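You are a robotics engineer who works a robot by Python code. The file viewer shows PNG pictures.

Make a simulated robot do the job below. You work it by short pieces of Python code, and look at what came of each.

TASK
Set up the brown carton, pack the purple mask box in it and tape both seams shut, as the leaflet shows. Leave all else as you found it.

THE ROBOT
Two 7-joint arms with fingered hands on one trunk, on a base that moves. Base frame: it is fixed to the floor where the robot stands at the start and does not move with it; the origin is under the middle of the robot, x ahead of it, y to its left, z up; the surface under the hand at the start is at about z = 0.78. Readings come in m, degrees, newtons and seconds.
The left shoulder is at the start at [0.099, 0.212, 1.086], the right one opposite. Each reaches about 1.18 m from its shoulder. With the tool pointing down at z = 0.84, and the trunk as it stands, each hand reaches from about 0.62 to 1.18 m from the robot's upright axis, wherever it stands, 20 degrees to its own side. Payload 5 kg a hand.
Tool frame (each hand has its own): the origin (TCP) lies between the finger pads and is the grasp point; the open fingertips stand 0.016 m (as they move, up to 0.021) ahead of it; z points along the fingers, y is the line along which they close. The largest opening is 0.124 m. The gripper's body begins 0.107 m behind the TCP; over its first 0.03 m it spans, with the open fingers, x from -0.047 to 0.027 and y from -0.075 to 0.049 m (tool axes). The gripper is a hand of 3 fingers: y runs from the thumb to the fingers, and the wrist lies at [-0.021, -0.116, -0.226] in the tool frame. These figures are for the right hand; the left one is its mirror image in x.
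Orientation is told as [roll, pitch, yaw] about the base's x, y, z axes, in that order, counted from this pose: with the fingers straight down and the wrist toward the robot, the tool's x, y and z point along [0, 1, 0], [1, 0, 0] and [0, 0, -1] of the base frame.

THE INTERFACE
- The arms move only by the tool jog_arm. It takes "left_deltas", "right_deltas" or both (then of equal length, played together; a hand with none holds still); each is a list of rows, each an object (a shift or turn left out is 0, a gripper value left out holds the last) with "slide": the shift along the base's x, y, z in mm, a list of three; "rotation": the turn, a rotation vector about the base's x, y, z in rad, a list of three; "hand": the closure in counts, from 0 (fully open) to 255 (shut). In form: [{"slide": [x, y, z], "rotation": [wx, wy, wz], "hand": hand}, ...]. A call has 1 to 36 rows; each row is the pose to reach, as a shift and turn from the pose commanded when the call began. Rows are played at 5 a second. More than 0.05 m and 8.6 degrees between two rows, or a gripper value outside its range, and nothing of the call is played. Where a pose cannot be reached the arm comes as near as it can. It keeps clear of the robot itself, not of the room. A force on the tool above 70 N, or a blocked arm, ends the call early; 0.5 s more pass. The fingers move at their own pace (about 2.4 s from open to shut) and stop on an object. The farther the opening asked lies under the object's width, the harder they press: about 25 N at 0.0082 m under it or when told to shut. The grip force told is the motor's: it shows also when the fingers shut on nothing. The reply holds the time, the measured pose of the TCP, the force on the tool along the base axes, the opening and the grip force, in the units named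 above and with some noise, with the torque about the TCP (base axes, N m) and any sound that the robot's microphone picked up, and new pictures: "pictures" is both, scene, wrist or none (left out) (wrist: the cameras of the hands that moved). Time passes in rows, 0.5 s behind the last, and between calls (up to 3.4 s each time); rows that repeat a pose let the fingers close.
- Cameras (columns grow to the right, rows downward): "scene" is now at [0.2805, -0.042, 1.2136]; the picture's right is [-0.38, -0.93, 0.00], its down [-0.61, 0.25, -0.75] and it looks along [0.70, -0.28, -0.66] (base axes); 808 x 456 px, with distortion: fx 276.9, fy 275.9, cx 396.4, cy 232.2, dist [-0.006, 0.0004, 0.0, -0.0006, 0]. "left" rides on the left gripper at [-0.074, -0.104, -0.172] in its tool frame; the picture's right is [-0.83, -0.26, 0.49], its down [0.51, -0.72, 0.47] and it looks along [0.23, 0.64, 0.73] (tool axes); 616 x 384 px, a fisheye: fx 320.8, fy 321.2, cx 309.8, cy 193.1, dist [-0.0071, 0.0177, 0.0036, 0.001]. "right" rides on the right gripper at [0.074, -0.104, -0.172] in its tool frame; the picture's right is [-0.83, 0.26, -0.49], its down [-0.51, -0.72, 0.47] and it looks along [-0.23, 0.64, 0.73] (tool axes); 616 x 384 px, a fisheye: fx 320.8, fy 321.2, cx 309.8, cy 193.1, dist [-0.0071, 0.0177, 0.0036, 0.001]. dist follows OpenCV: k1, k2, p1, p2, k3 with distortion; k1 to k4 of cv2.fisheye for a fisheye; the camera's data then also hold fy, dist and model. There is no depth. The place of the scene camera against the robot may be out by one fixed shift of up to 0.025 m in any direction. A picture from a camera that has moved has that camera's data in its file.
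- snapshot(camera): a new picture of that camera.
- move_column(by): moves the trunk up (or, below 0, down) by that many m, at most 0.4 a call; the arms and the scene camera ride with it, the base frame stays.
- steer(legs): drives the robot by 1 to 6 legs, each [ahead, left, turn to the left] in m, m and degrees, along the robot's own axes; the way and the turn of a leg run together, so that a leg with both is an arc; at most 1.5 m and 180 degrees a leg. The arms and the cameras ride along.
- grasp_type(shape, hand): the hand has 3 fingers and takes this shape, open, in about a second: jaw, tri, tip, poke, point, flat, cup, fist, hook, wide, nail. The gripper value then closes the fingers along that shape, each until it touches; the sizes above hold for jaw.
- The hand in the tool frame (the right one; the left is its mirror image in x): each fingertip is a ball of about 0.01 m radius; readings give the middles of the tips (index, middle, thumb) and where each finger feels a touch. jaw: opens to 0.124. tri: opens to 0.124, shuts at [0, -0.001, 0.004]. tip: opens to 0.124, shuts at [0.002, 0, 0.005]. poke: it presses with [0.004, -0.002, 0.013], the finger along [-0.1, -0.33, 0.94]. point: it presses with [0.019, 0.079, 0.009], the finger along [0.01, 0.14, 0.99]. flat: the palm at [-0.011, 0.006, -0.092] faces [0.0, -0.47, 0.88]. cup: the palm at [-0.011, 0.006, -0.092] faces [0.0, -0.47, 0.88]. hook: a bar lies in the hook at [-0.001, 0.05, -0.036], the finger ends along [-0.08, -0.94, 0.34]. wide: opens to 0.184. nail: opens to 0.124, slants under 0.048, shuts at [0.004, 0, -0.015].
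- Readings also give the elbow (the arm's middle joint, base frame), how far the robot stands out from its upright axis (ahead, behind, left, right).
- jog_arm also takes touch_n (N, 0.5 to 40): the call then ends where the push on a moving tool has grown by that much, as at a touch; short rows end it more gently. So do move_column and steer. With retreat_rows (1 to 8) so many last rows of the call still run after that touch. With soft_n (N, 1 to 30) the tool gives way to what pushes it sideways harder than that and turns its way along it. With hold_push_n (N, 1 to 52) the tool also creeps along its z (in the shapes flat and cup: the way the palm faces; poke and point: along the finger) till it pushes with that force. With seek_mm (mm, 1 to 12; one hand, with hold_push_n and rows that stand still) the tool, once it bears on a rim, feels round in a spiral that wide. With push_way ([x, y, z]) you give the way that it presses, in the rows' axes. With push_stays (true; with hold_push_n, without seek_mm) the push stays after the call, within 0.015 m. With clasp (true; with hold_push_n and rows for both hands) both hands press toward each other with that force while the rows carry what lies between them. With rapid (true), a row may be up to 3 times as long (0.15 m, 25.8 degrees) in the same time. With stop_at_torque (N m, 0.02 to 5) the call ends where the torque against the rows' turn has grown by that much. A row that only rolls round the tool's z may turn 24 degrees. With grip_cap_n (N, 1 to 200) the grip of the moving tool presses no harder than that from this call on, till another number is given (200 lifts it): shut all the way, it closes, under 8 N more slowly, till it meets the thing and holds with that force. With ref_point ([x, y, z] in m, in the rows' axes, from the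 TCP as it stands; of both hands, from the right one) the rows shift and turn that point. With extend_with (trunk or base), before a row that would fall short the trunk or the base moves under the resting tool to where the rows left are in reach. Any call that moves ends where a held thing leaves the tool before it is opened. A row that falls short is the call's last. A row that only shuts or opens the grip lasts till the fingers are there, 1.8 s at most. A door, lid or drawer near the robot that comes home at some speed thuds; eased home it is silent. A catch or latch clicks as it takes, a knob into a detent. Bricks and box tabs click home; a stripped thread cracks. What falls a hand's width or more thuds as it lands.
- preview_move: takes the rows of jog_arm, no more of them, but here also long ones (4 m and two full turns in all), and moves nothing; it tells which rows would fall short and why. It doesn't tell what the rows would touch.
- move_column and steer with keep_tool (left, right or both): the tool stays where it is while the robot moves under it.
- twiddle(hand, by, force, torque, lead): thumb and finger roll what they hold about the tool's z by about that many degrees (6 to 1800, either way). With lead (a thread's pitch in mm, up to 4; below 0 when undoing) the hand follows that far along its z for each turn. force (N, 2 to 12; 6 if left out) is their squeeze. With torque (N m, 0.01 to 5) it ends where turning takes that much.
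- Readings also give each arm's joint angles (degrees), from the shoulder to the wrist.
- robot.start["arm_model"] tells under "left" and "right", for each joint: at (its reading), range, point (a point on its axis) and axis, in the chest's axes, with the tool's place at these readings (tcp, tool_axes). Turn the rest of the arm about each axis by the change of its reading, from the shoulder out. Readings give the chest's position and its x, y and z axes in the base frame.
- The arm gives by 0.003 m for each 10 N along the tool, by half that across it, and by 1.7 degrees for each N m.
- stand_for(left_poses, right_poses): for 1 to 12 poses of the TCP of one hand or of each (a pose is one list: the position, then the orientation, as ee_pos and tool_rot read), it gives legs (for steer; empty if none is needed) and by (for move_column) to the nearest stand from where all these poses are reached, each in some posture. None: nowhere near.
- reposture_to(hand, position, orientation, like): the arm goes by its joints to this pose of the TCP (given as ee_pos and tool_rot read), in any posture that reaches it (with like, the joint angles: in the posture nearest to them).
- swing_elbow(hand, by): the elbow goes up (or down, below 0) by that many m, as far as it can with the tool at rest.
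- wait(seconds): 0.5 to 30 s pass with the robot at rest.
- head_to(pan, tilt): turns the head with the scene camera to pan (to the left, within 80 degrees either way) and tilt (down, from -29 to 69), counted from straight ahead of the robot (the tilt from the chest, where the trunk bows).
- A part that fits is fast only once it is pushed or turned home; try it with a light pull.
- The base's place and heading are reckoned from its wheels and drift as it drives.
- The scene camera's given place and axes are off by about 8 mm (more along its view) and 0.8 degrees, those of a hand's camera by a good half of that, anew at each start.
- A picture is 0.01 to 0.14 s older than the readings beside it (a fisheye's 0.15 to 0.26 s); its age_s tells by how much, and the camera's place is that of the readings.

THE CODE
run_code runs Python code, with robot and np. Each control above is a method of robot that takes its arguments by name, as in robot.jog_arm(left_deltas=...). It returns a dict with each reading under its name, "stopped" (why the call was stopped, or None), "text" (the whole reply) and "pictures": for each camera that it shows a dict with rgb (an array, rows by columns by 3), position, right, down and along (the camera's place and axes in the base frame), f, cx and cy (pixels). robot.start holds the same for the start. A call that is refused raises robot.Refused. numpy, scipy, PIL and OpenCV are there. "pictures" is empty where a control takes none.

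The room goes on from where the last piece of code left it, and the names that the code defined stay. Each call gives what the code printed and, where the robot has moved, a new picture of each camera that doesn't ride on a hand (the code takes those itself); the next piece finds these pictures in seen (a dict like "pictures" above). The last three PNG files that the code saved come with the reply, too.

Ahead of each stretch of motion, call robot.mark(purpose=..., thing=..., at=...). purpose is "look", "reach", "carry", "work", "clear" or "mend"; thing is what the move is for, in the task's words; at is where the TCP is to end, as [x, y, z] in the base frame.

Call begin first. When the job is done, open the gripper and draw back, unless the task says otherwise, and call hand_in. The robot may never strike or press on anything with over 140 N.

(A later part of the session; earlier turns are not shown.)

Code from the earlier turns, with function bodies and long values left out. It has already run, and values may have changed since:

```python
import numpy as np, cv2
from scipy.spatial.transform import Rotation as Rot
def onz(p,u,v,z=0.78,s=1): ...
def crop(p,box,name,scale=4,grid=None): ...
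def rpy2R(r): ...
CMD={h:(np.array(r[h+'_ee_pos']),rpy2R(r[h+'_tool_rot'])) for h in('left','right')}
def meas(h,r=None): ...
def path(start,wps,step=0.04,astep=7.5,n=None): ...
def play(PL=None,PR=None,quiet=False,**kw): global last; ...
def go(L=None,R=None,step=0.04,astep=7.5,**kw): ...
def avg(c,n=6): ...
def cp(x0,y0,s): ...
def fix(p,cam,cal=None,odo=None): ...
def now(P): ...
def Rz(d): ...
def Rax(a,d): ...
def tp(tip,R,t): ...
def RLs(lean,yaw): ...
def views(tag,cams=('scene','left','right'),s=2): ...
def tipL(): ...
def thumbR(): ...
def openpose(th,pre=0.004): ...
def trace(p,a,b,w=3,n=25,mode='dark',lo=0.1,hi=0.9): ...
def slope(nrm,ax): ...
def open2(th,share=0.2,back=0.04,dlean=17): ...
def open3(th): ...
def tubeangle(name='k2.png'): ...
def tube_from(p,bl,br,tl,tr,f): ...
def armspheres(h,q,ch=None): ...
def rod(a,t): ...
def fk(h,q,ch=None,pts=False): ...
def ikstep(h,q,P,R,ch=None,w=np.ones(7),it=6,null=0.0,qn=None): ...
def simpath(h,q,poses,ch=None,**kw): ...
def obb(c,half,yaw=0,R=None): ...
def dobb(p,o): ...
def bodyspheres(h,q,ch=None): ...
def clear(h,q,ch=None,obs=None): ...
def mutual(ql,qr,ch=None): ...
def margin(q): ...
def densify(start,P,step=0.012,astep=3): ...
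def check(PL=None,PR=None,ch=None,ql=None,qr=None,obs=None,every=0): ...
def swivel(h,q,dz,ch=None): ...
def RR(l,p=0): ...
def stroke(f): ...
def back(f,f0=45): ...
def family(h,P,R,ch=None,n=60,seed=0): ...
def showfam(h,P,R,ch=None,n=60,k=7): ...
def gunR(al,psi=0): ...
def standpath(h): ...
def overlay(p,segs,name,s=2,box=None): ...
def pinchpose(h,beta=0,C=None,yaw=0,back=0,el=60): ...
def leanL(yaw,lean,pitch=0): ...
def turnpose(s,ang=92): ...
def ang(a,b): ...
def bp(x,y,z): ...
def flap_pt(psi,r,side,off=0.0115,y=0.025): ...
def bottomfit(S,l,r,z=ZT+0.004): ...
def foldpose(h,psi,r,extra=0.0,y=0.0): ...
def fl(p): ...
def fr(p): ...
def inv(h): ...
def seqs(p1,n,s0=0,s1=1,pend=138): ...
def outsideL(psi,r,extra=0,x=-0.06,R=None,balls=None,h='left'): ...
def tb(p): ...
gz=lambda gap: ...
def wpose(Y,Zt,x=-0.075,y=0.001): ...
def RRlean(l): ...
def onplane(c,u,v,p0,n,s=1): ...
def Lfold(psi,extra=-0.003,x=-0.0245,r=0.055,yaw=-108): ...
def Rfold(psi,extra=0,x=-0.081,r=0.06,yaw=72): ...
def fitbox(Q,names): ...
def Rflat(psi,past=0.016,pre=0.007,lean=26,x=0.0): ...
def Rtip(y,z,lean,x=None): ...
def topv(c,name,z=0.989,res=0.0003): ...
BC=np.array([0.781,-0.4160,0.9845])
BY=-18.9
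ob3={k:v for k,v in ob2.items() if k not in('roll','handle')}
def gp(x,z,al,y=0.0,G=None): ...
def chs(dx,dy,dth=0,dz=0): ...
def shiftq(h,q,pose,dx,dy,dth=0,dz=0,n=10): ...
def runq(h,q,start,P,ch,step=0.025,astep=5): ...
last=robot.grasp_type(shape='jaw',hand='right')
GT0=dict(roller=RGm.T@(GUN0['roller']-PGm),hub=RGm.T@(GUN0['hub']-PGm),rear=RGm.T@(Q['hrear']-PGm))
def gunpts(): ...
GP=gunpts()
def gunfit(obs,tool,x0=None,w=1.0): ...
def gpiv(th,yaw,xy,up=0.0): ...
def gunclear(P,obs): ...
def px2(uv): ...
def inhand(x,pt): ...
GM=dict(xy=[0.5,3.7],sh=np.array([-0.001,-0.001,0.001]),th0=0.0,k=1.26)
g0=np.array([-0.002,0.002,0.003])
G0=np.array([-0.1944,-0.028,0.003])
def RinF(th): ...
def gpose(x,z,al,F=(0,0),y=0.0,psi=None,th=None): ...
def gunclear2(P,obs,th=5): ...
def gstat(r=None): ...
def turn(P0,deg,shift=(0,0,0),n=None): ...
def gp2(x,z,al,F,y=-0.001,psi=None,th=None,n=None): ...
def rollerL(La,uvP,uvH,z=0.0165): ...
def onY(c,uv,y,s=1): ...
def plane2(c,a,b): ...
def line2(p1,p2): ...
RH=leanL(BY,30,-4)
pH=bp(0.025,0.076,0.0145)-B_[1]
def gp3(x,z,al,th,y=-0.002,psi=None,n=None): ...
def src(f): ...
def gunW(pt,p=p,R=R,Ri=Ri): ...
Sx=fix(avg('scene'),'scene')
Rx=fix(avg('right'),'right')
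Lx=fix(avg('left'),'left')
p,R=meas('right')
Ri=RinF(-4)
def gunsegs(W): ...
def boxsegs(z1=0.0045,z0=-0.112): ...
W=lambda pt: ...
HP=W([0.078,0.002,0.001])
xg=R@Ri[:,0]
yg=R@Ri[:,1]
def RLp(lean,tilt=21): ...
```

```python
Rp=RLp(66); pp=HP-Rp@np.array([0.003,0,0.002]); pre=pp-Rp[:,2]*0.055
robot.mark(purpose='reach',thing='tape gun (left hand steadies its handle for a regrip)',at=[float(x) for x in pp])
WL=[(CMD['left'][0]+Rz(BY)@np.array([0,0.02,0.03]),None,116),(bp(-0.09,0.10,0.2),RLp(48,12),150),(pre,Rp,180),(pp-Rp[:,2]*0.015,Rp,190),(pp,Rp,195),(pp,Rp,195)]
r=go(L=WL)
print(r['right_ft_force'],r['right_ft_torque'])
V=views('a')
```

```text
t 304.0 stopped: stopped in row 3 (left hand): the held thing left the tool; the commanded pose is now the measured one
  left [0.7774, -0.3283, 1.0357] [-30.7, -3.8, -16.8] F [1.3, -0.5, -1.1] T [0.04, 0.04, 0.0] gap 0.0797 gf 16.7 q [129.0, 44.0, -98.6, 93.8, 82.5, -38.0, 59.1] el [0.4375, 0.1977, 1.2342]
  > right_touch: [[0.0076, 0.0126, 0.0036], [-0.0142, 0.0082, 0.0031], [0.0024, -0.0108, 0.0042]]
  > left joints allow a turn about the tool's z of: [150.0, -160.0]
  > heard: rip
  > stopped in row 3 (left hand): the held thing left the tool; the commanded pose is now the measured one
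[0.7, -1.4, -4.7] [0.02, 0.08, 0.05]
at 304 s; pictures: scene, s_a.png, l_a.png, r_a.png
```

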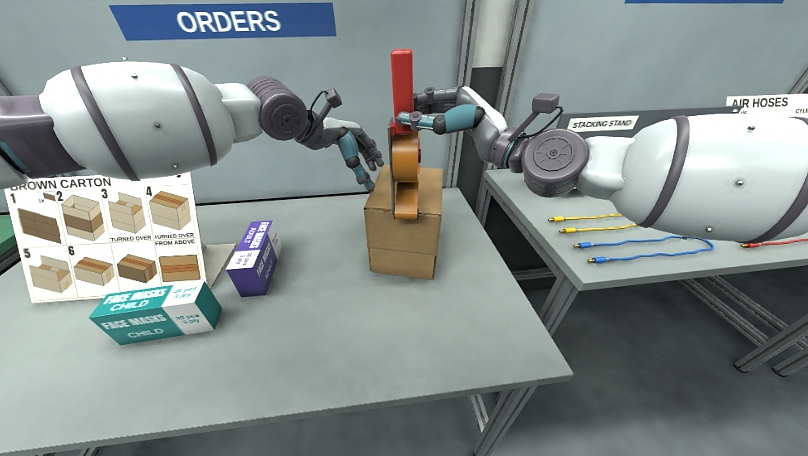

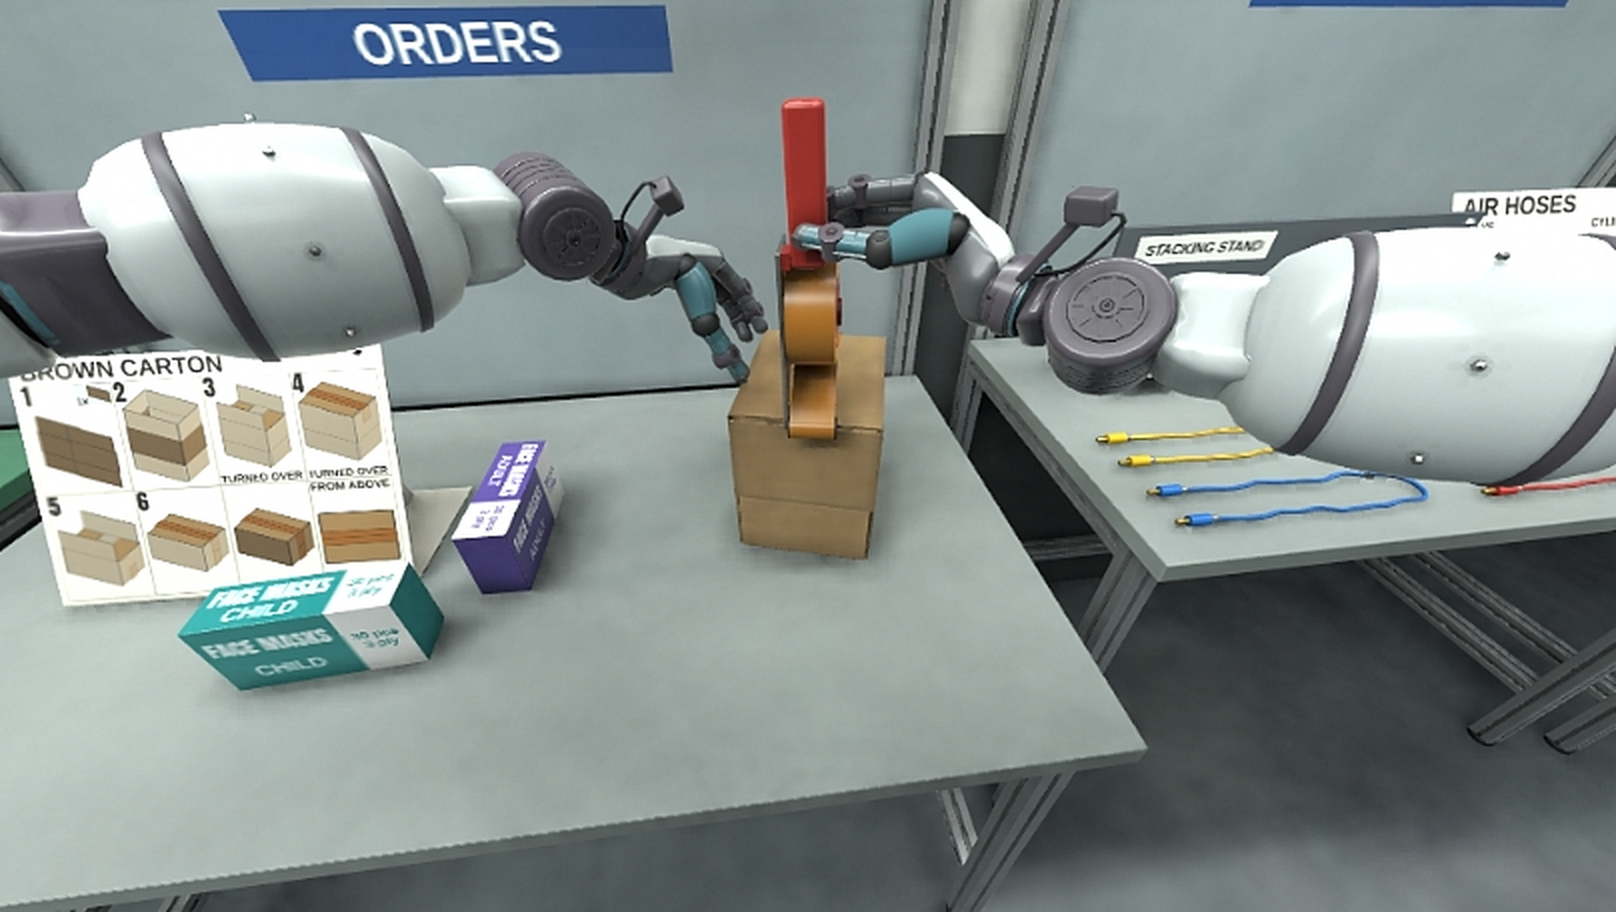

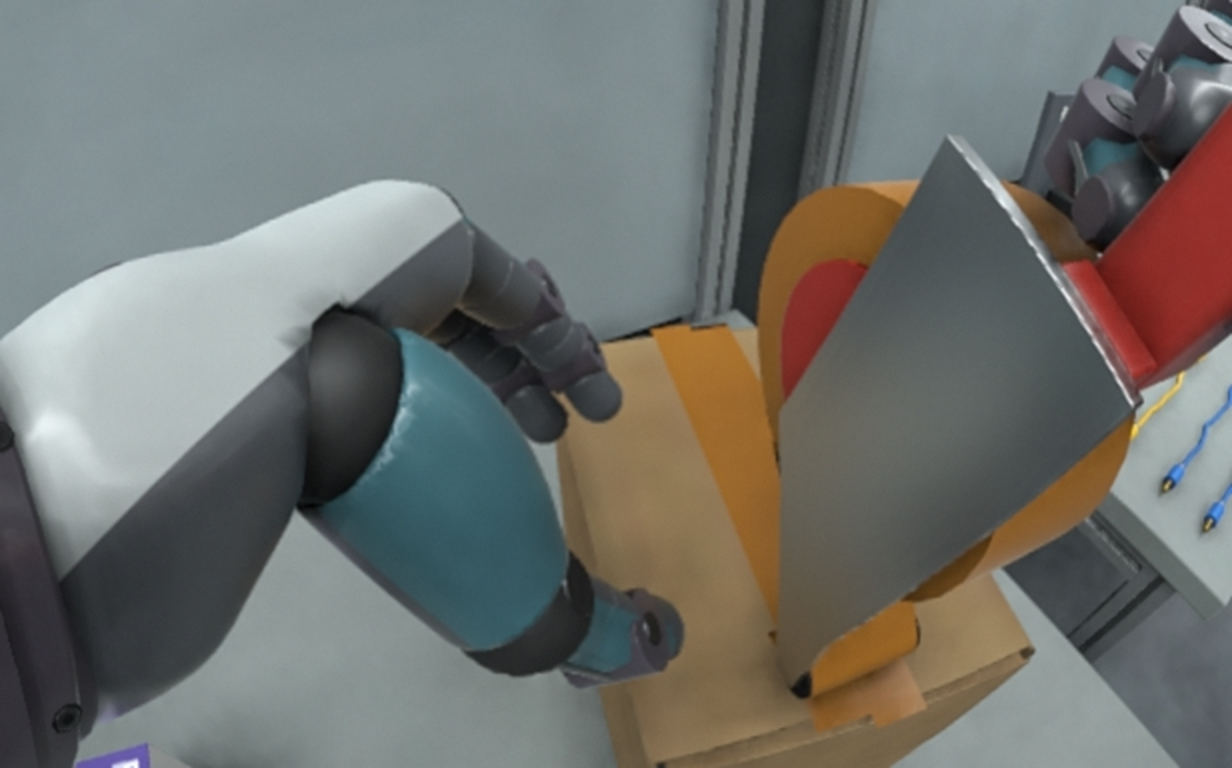

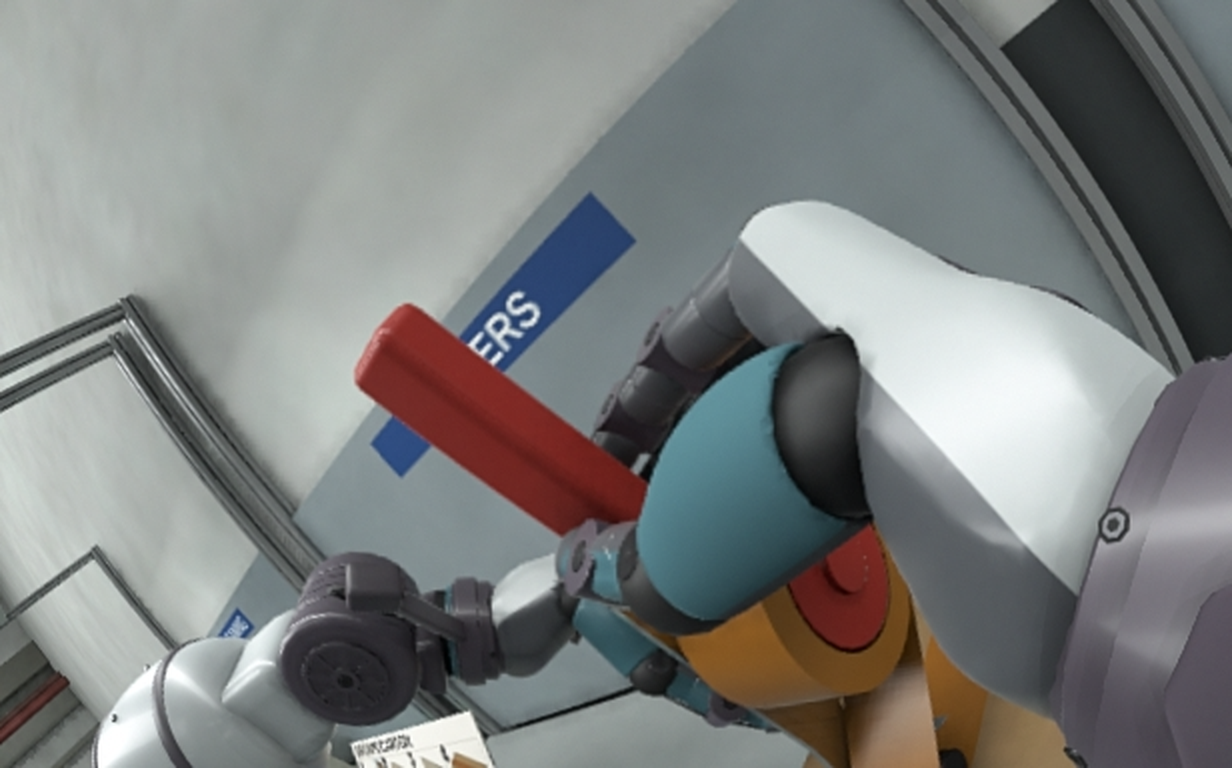

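```python
print(last['text'])
Sx=fix(avg('scene'),'scene'); Rx=fix(avg('right'),'right'); Lx=fix(avg('left'),'left')
p,R=meas('right'); print(tb(p))
Ri=RinF(7)
W=lambda pt: gunW(pt,p,R,Ri)
overlay(Sx,gunsegs(W)+boxsegs(),'o1.png',s=5,box=(330,40,500,300))
overlay(Rx,gunsegs(W)+boxsegs(),'o2.png',s=3,box=(140,130,560,384))
crop(Lx,(290,140,560,384),'o3.png',5)
```

```text
clock: 304.0
left_ee_pos: [0.7774, -0.3283, 1.0357]
left_tool_rot: [-30.7, -3.8, -16.8]
left_ft_force: [1.3, -0.5, -1.1]
left_ft_torque: [0.04, 0.04, 0.0]
left_finger_gap: 0.0797
left_gripper_force: 16.7
left_shape: wide
left_fingertips: [[-0.0092, 0.0504, 0.0036], [0.0154, 0.0498, 0.0047], [0.0, -0.0527, 0.004]]
left_joint angles: [129.0, 44.0, -98.6, 93.8, 82.5, -38.0, 59.1]
left_elbow: [0.4375, 0.1977, 1.2342]
right_ee_pos: [0.6722, -0.3846, 1.1936]
right_tool_rot: [85.7, -16.9, -17.4]
right_ft_force: [0.7, -1.4, -4.7]
right_ft_torque: [0.02, 0.08, 0.05]
right_finger_gap: 0.0174
right_gripper_force: 25.0
right_shape: jaw
right_fingertips: [[0.0076, 0.0194, 0.0046], [-0.0148, 0.015, 0.0025], [0.0041, -0.0178, 0.004]]
right_touch: [[0.0076, 0.0126, 0.0036], [-0.0142, 0.0082, 0.0031], [0.0024, -0.0108, 0.0042]]
right_joint angles: [126.3, 54.7, -100.4, 113.6, 132.7, 18.3, 31.4]
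right_elbow: [0.1789, -0.8678, 1.2096]
left joints allow a turn about the tool's z of: [150.0, -160.0]
trunk travel left (down, up): [-0.38, 0.184]
robot x, y, heading: [-0.0975, -0.2278, -10.0]
stands out: [0.969, 0.275, 0.602, 0.668]
chest position: [-0.0301, -0.2431, 1.1957]
chest axes: [[0.8431, -0.1523, -0.5157], [0.1789, 0.9839, 0.0019], [0.5071, -0.0939, 0.8567]]
head pan, tilt: [-0.1, 38.0]
heard: rip
stopped in row 3 (left hand): the held thing left the tool; the commanded pose is now the measured one
[-0.1131 -0.0055  0.2091]
at 304 s; pictures: o1.png, o2.png, o3.png
```

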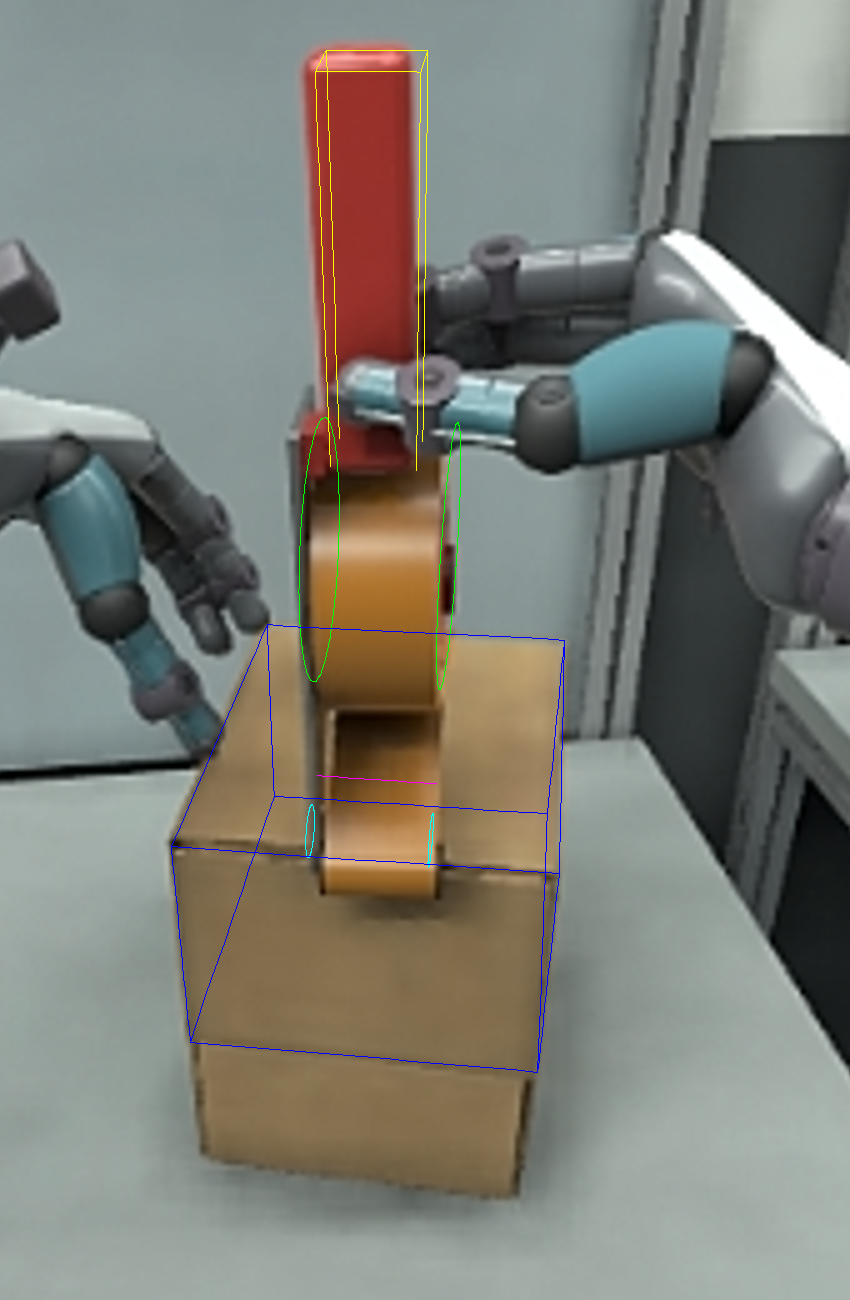

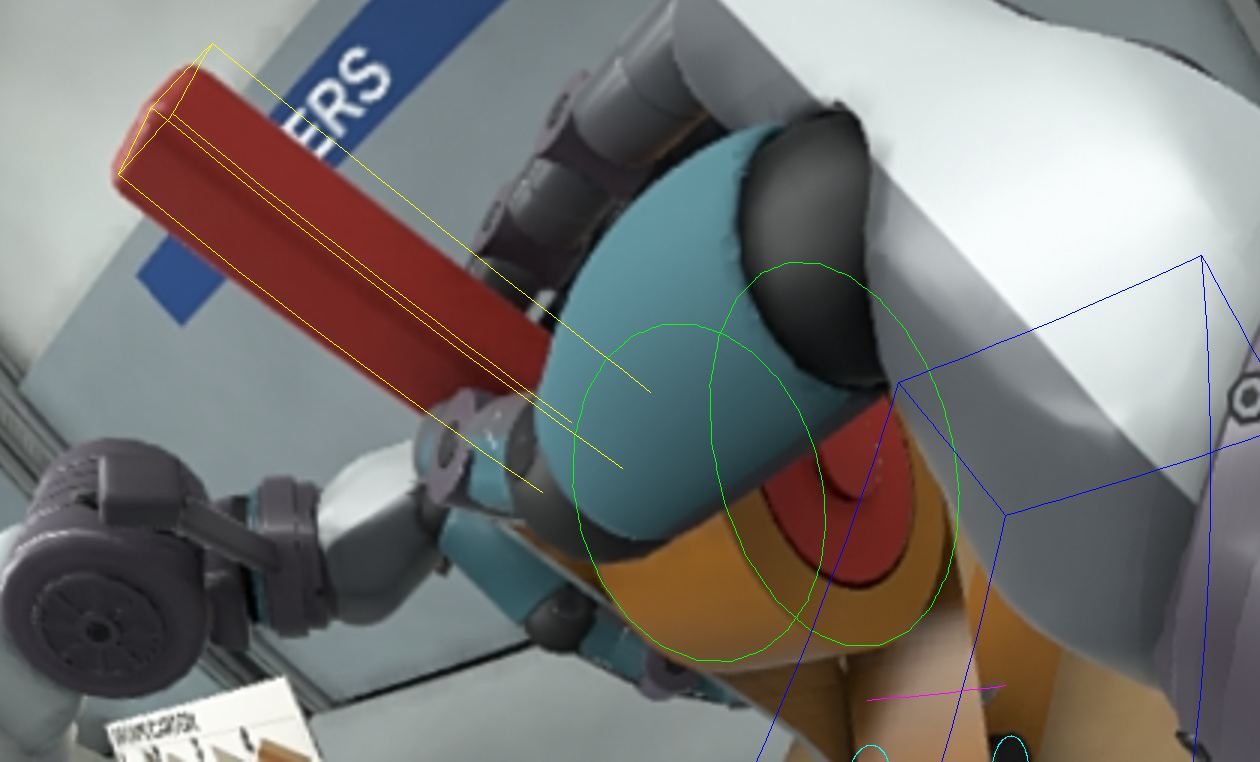

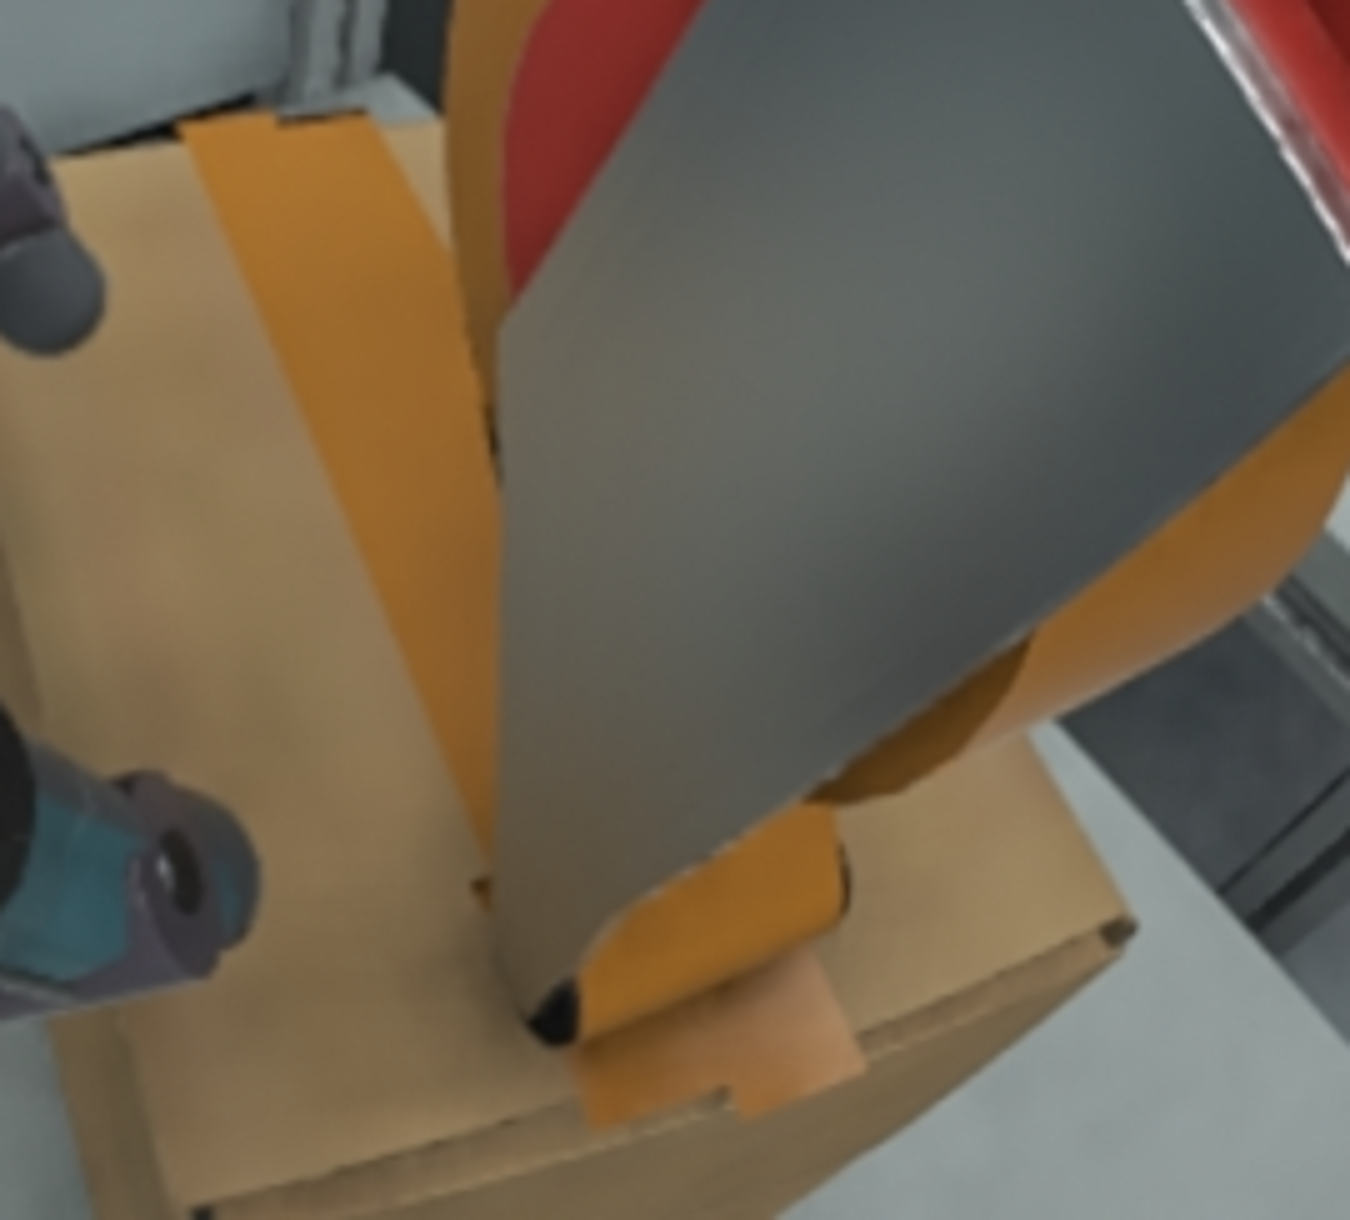

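```python
def ease(P,start,n,a=0.25,b=0.25):
    """resample a row list with a soft start and end"""
    Q=[(start[0],start[1],None)]+list(P); o=[]
    ts=np.linspace(0,1,401); v=np.ones_like(ts)
    if a: v=np.minimum(v,ts/a+0.02)
    if b: v=np.minimum(v,(1-ts)/b+0.02)
    s=np.cumsum(v); s=(s-s[0])/(s[-1]-s[0])
    for j in range(1,n+1):
        t=np.interp(j/n,ts,s)*len(P); i=max(1,min(int(np.ceil(t-1e-9)),len(P))); f=t-(i-1)
        A,B=Q[i-1],Q[i]; rv=Rot.from_matrix(B[1]@A[1].T).as_rotvec()
        o.append((A[0]+(B[0]-A[0])*f,Rot.from_rotvec(rv*f).as_matrix()@A[1],B[2]))
    return o
def ego(L=None,R=None,step=0.03,astep=6,a=0.25,b=0.25,hold=0,**kw):
    PL=path(CMD['left'],L,step,astep) if L else None; PR=path(CMD['right'],R,step,astep) if R else None
    n=int(np.ceil(max(len(PL or []),len(PR or []))/(1-(a+b)/2)))
    if PL: PL=ease(PL,CMD['left'],n,a,b); PL+=[PL[-1]]*hold
    if PR: PR=ease(PR,CMD['right'],n,a,b); PR+=[PR[-1]]*hold
    return play(PL,PR,**kw)
Rp=RLp(66,12); HP=bp(-0.131,-0.002,0.289); pre=HP-Rp[:,2]*0.06
robot.mark(purpose='reach',thing='tape gun (left hand steadies its handle for a regrip)',at=[float(x) for x in HP])
r=ego(L=[(bp(-0.08,0.10,0.2),RLp(48,8),160),(pre,Rp,170)],hold=2)
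print(r['right_ee_pos'],r['right_tool_rot'],r['right_ft_force'],r['right_ft_torque'],r['right_fingertips'],r['chest position'])
V=views('a')
```

```text
t 307.6 stopped: None
  left [0.6671, -0.3196, 1.2977] [-65.9, -12.4, -19.0] F [0.2, 0.7, 0.3] T [0.02, 0.01, 0.02] gap 0.0607 gf 0.1 q [128.7, 55.8, -80.6, 105.4, 111.3, -25.6, 52.7] el [0.3782, 0.2819, 1.2313]
  > left_mean force: [-0.07, -0.08, 0.14]
  > right_mean force: [-0.79, 0.88, -3.38]
  > right_touch: [[0.0089, 0.0121, 0.0041], [-0.0158, 0.0087, 0.0033], [0.0011, -0.011, 0.0037]]
  > left joints allow a turn about the tool's z of: [200.0, -160.0]
[0.6682, -0.3824, 1.1955] [85.6, -16.8, -17.2] [-0.7, 0.0, -3.7] [0.07, 0.28, -0.05] [[0.0076, 0.0191, 0.0035], [-0.0163, 0.0168, 0.0027], [0.0019, -0.0176, 0.0024]] [-0.0332, -0.24, 1.198]
at 308 s; pictures: scene, s_a.png, l_a.png, r_a.png
```

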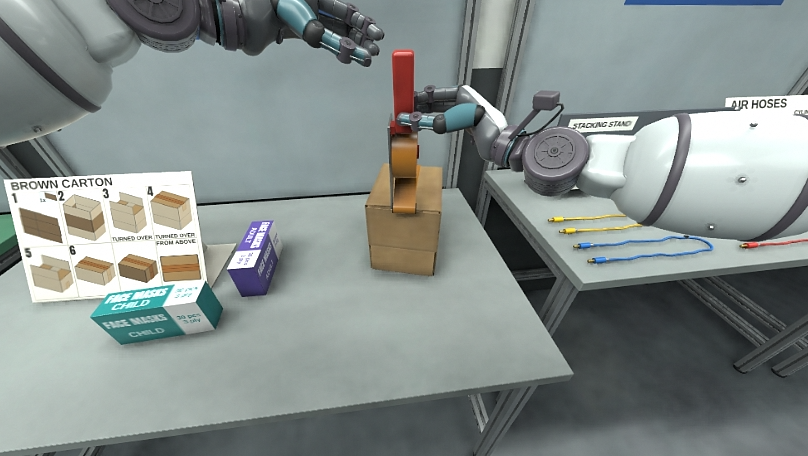

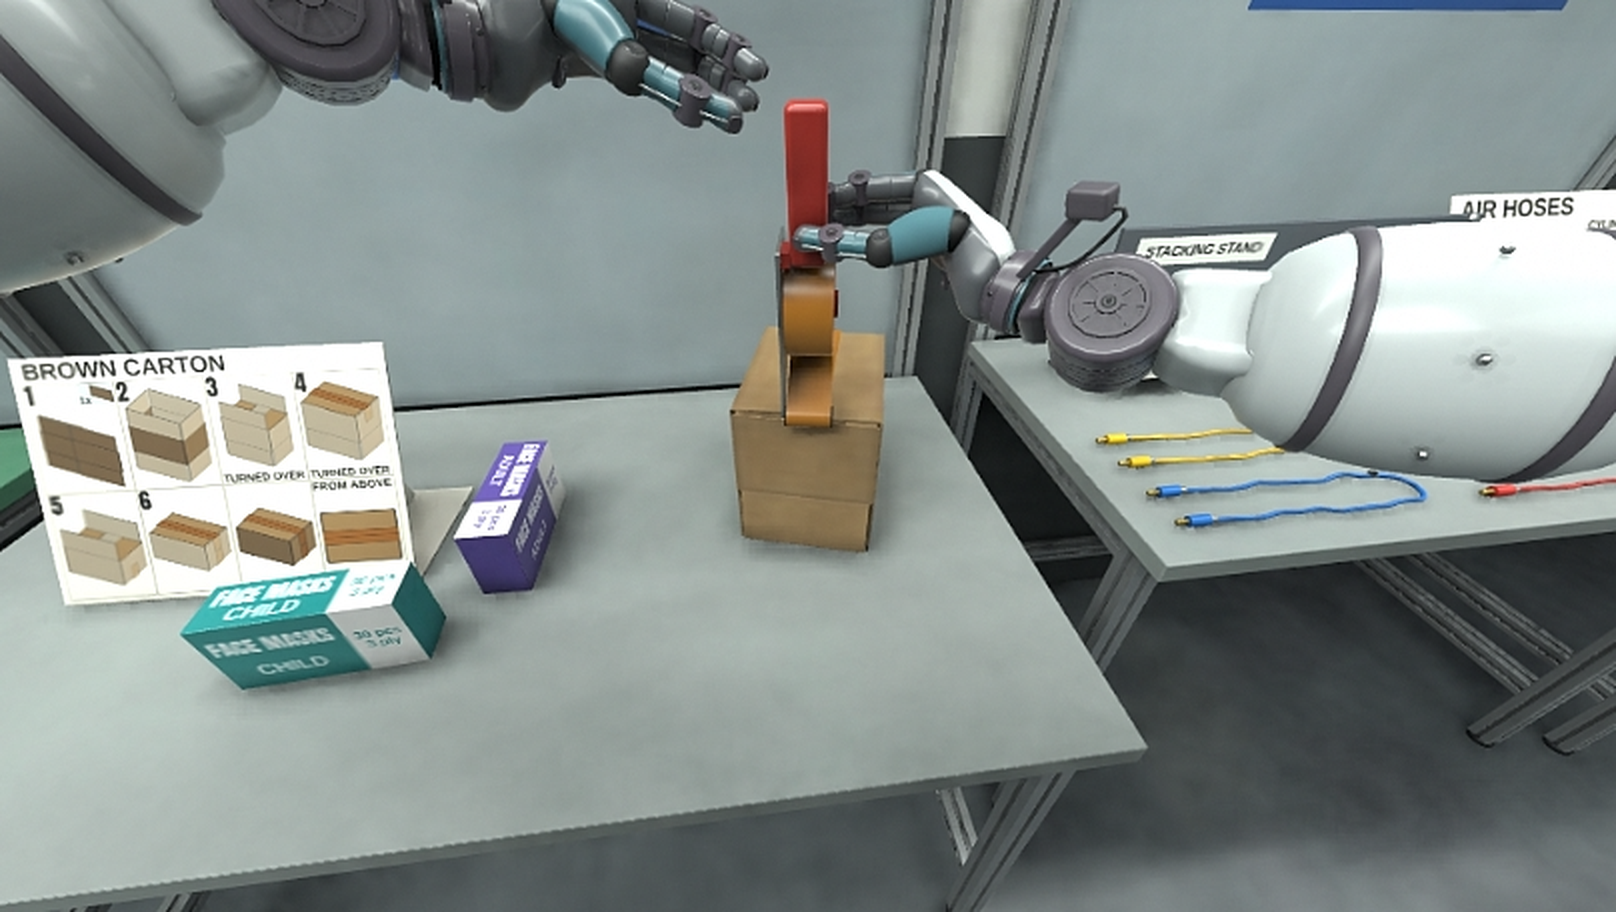

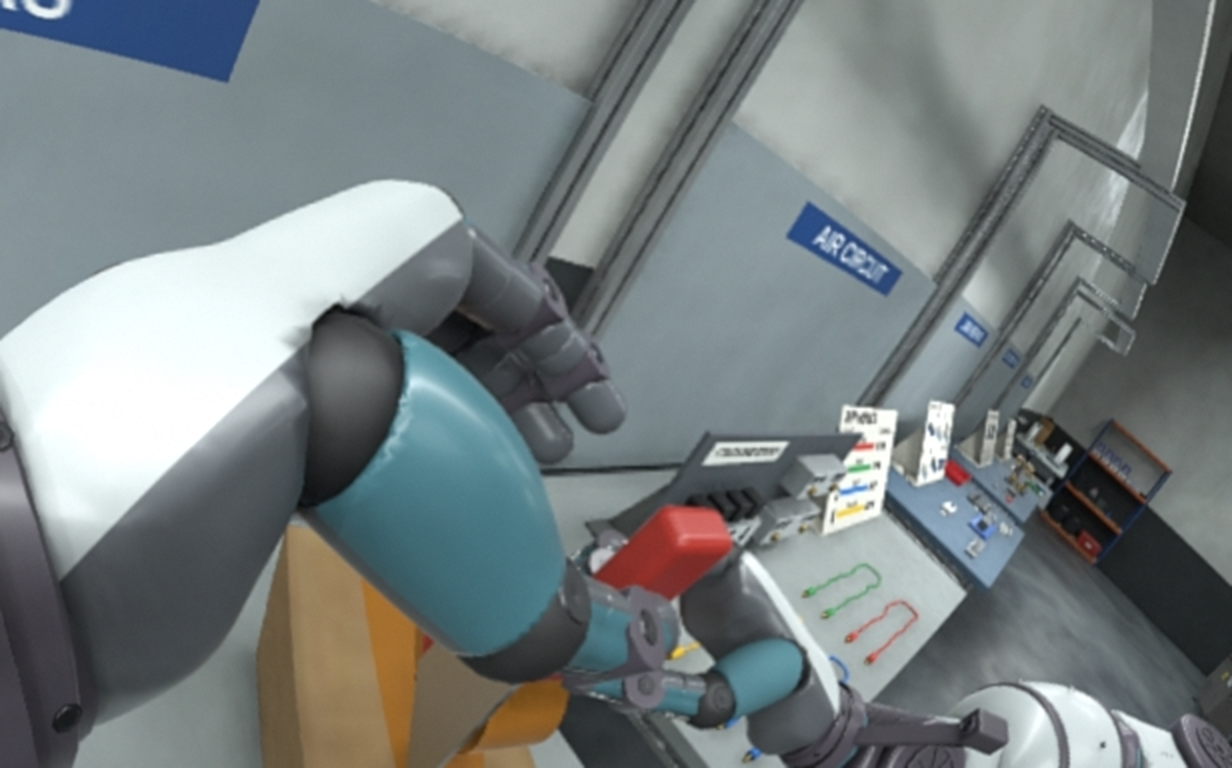

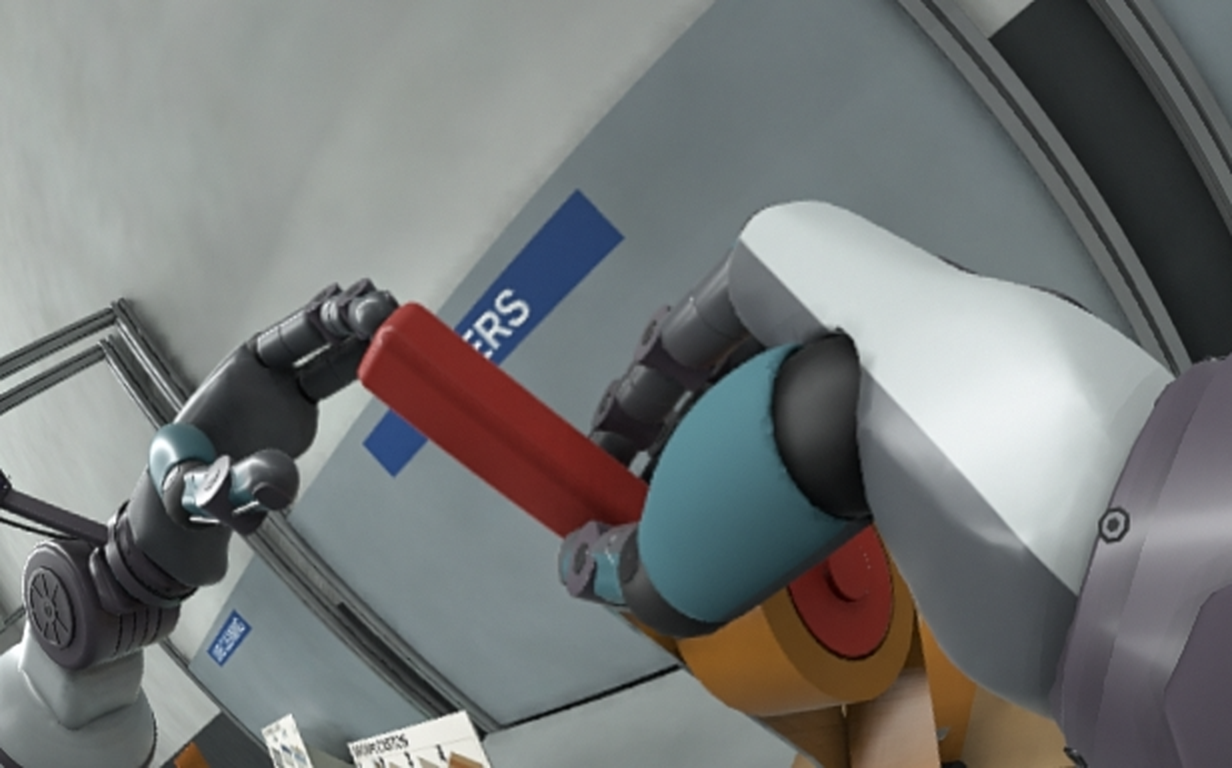

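```python
Sx=fix(avg('scene'),'scene'); Rx=fix(avg('right'),'right'); Lx=fix(avg('left'),'left')
p,R=meas('right'); print(tb(p))
Ri=RinF(7.5)
W=lambda pt: gunW(pt,p,R,Ri)
print('roller',tb(W(G0)))
overlay(Sx,gunsegs(W)+boxsegs(),'o1.png',s=5,box=(330,40,500,300))
overlay(Rx,gunsegs(W)+boxsegs(),'o2.png',s=3,box=(140,130,560,384))
overlay(Lx,gunsegs(W)+boxsegs(),'o3.png',s=4,box=(110,220,400,384))
```

```text
[-0.1176 -0.0047  0.211 ]
roller [-0.1136 -0.0006  0.0104]
at 308 s; pictures: o1.png, o2.png, o3.png
```

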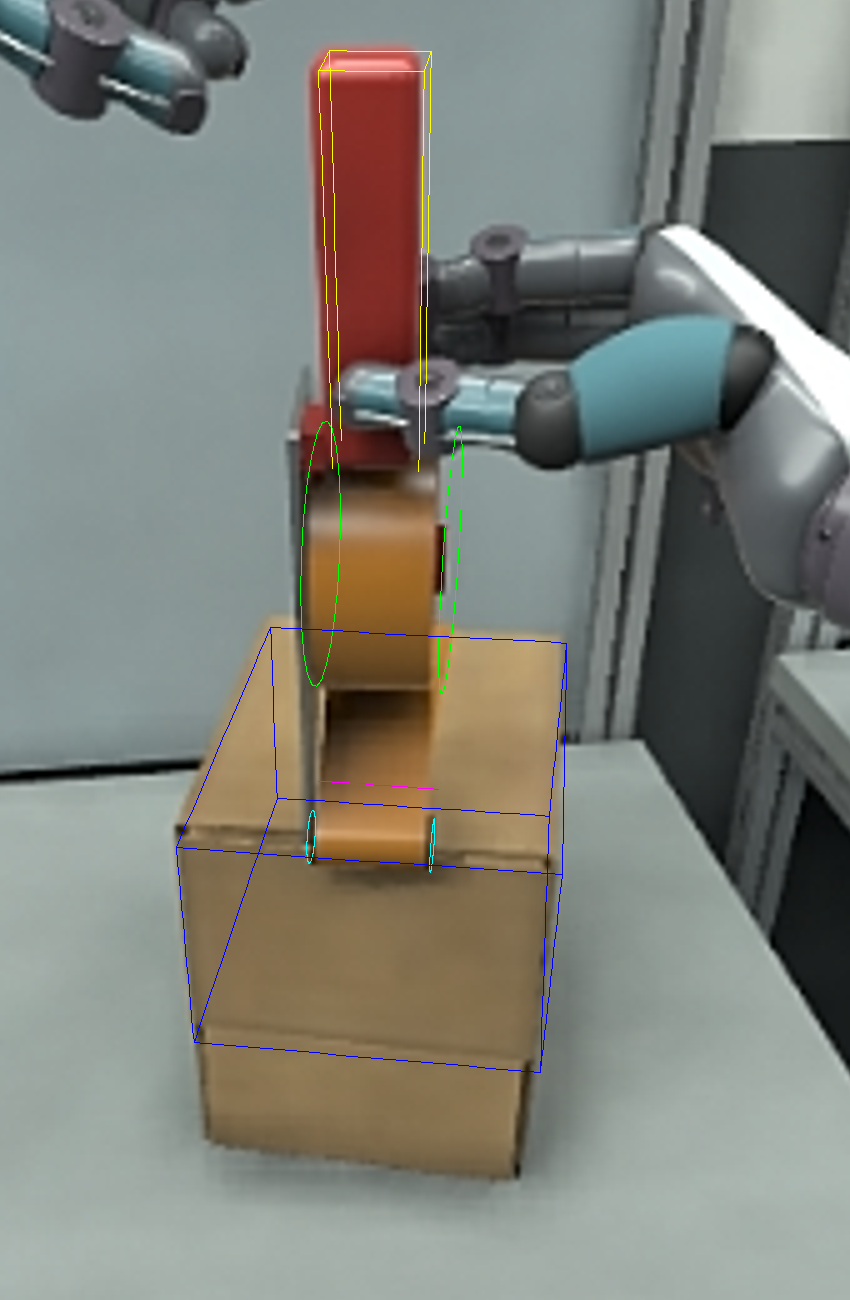

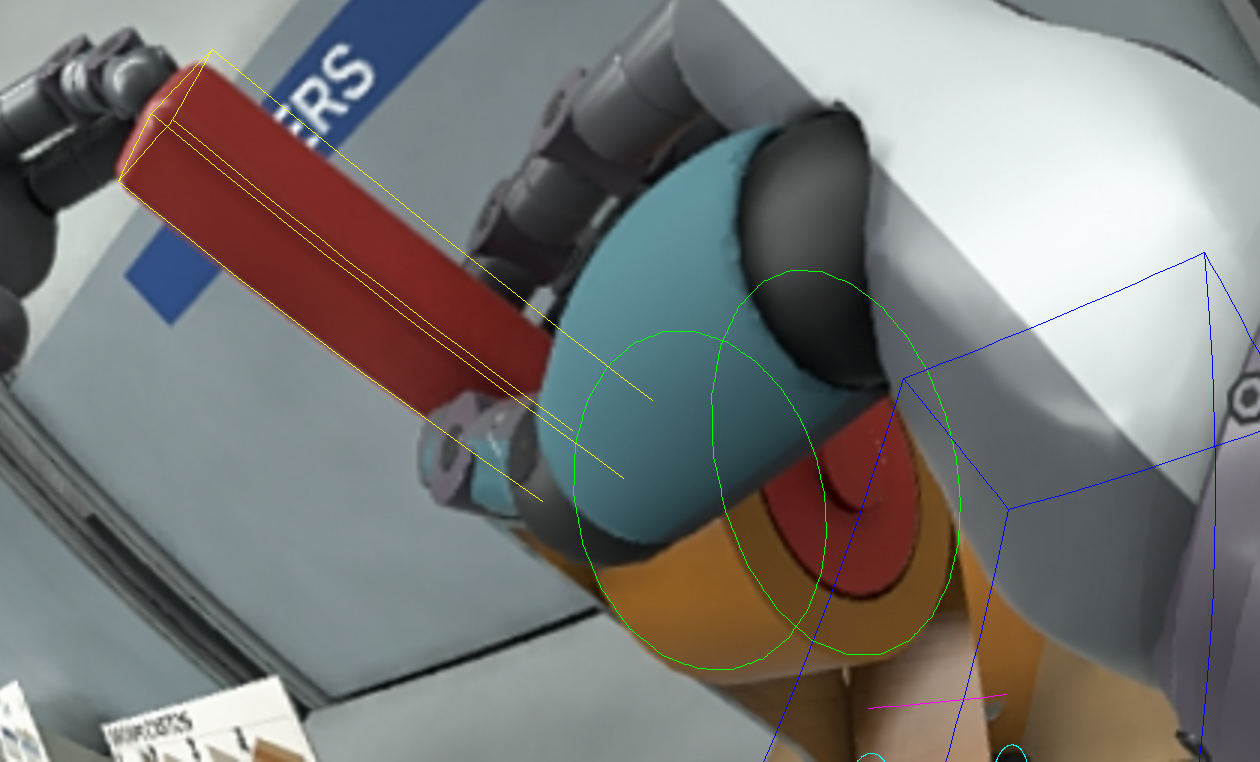

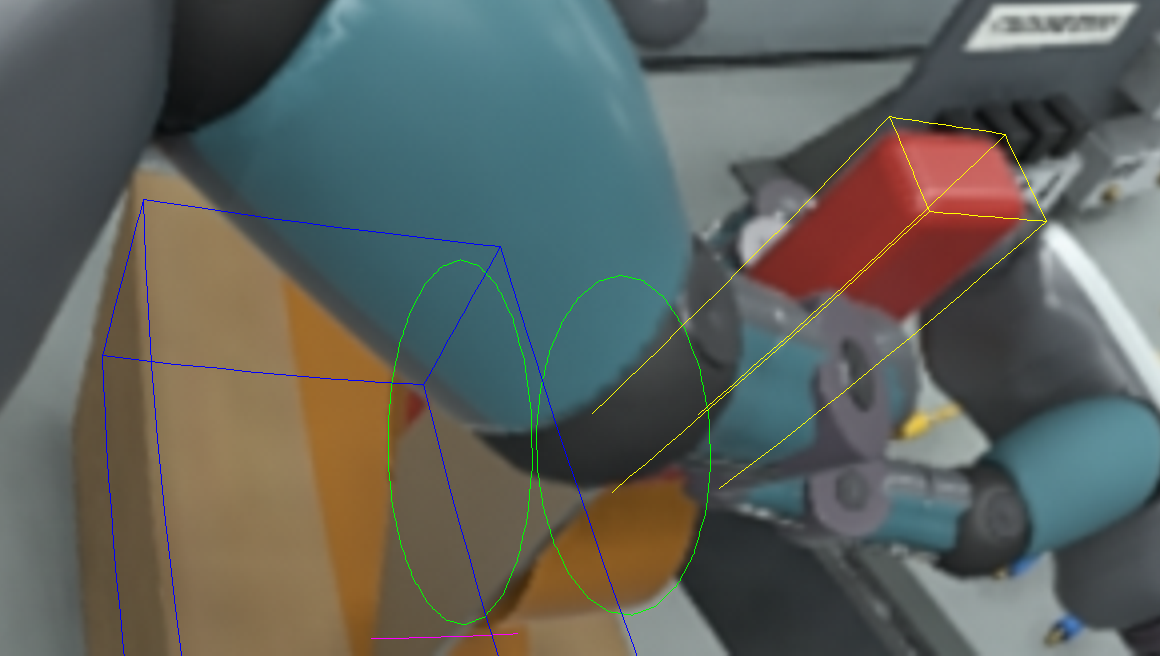

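```python
c=cp(330,40,5)
Q={n:onz(Sx,*c(*uv),z=BC[2]+0.0045) for n,uv in dict(NLh=(176,826),NRh=(556,857),FLh=(268,617),FRh=(565,636)).items()}
print({k:tb(v).round(4) for k,v in Q.items()}); print(fitbox(Q,list(Q)))
HP=W([0.070,0.002,0.003]); print('pinch',tb(HP))
Rp=RLp(74,15); pp=HP-Rp@np.array([0.003,0,0.002])
robot.mark(purpose='reach',thing='tape gun (left hand steadies its handle for a regrip)',at=[float(x) for x in pp])
PL=ease(path(CMD['left'],[(pp-Rp[:,2]*0.02,Rp,185),(pp,Rp,200)],0.02,4),CMD['left'],6)
PL+=[(pp,Rp,255)]*3
r=play(PL,None)
print(r['right_ft_force'],r['right_ft_torque'],r['left_fingertips'],r['left_touch'])
V=views('a')
```

```text
{'NLh': array([-0.1026,  0.0912,  0.0045]), 'NRh': array([-0.1065, -0.0833,  0.0045]), 'FLh': array([0.1367, 0.0912, 0.0045]), 'FRh': array([ 0.1314, -0.0851,  0.0045])}
(array([ 0.7961, -0.4175]), np.float64(-19.567814678659207), array([[-0.0025,  0.001 ],
       [-0.0002,  0.0019],
       [-0.0008, -0.0025],
       [ 0.0034, -0.0004]]))
pinch [-0.1271 -0.0004  0.2761]
t 311.7 stopped: None
  left [0.6577, -0.3727, 1.2661] [-73.7, -15.0, -18.8] F [1.3, -0.2, 0.4] T [0.0, -0.04, 0.06] gap 0.0149 gf 24.9 q [122.5, 52.4, -81.2, 107.1, 110.2, -13.3, 52.2] el [0.3976, 0.2568, 1.2038]
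  > left_mean force: [0.57, -0.07, 0.03]
  > left_touch: [[-0.0081, 0.0071, 0.0052], [0.0158, 0.0073, 0.0052], [-0.0003, -0.0148, 0.0033]]
  > right_mean force: [-0.61, 0.23, -3.51]
  > right_touch: [[0.0074, 0.0106, 0.0036], [-0.0154, 0.0105, 0.0033], [-0.001, -0.0103, 0.0041]]
  > left joints allow a turn about the tool's z of: [200.0, -160.0]
[-0.2, -0.5, -3.3] [0.07, 0.13, -0.03] [[-0.0081, 0.0141, 0.0051], [0.0148, 0.0142, 0.0048], [0.0006, -0.0217, 0.0025]] [[-0.0081, 0.0071, 0.0052], [0.0158, 0.0073, 0.0052], [-0.0003, -0.0148, 0.0033]]
at 312 s; pictures: scene, s_a.png, l_a.png, r_a.png
```

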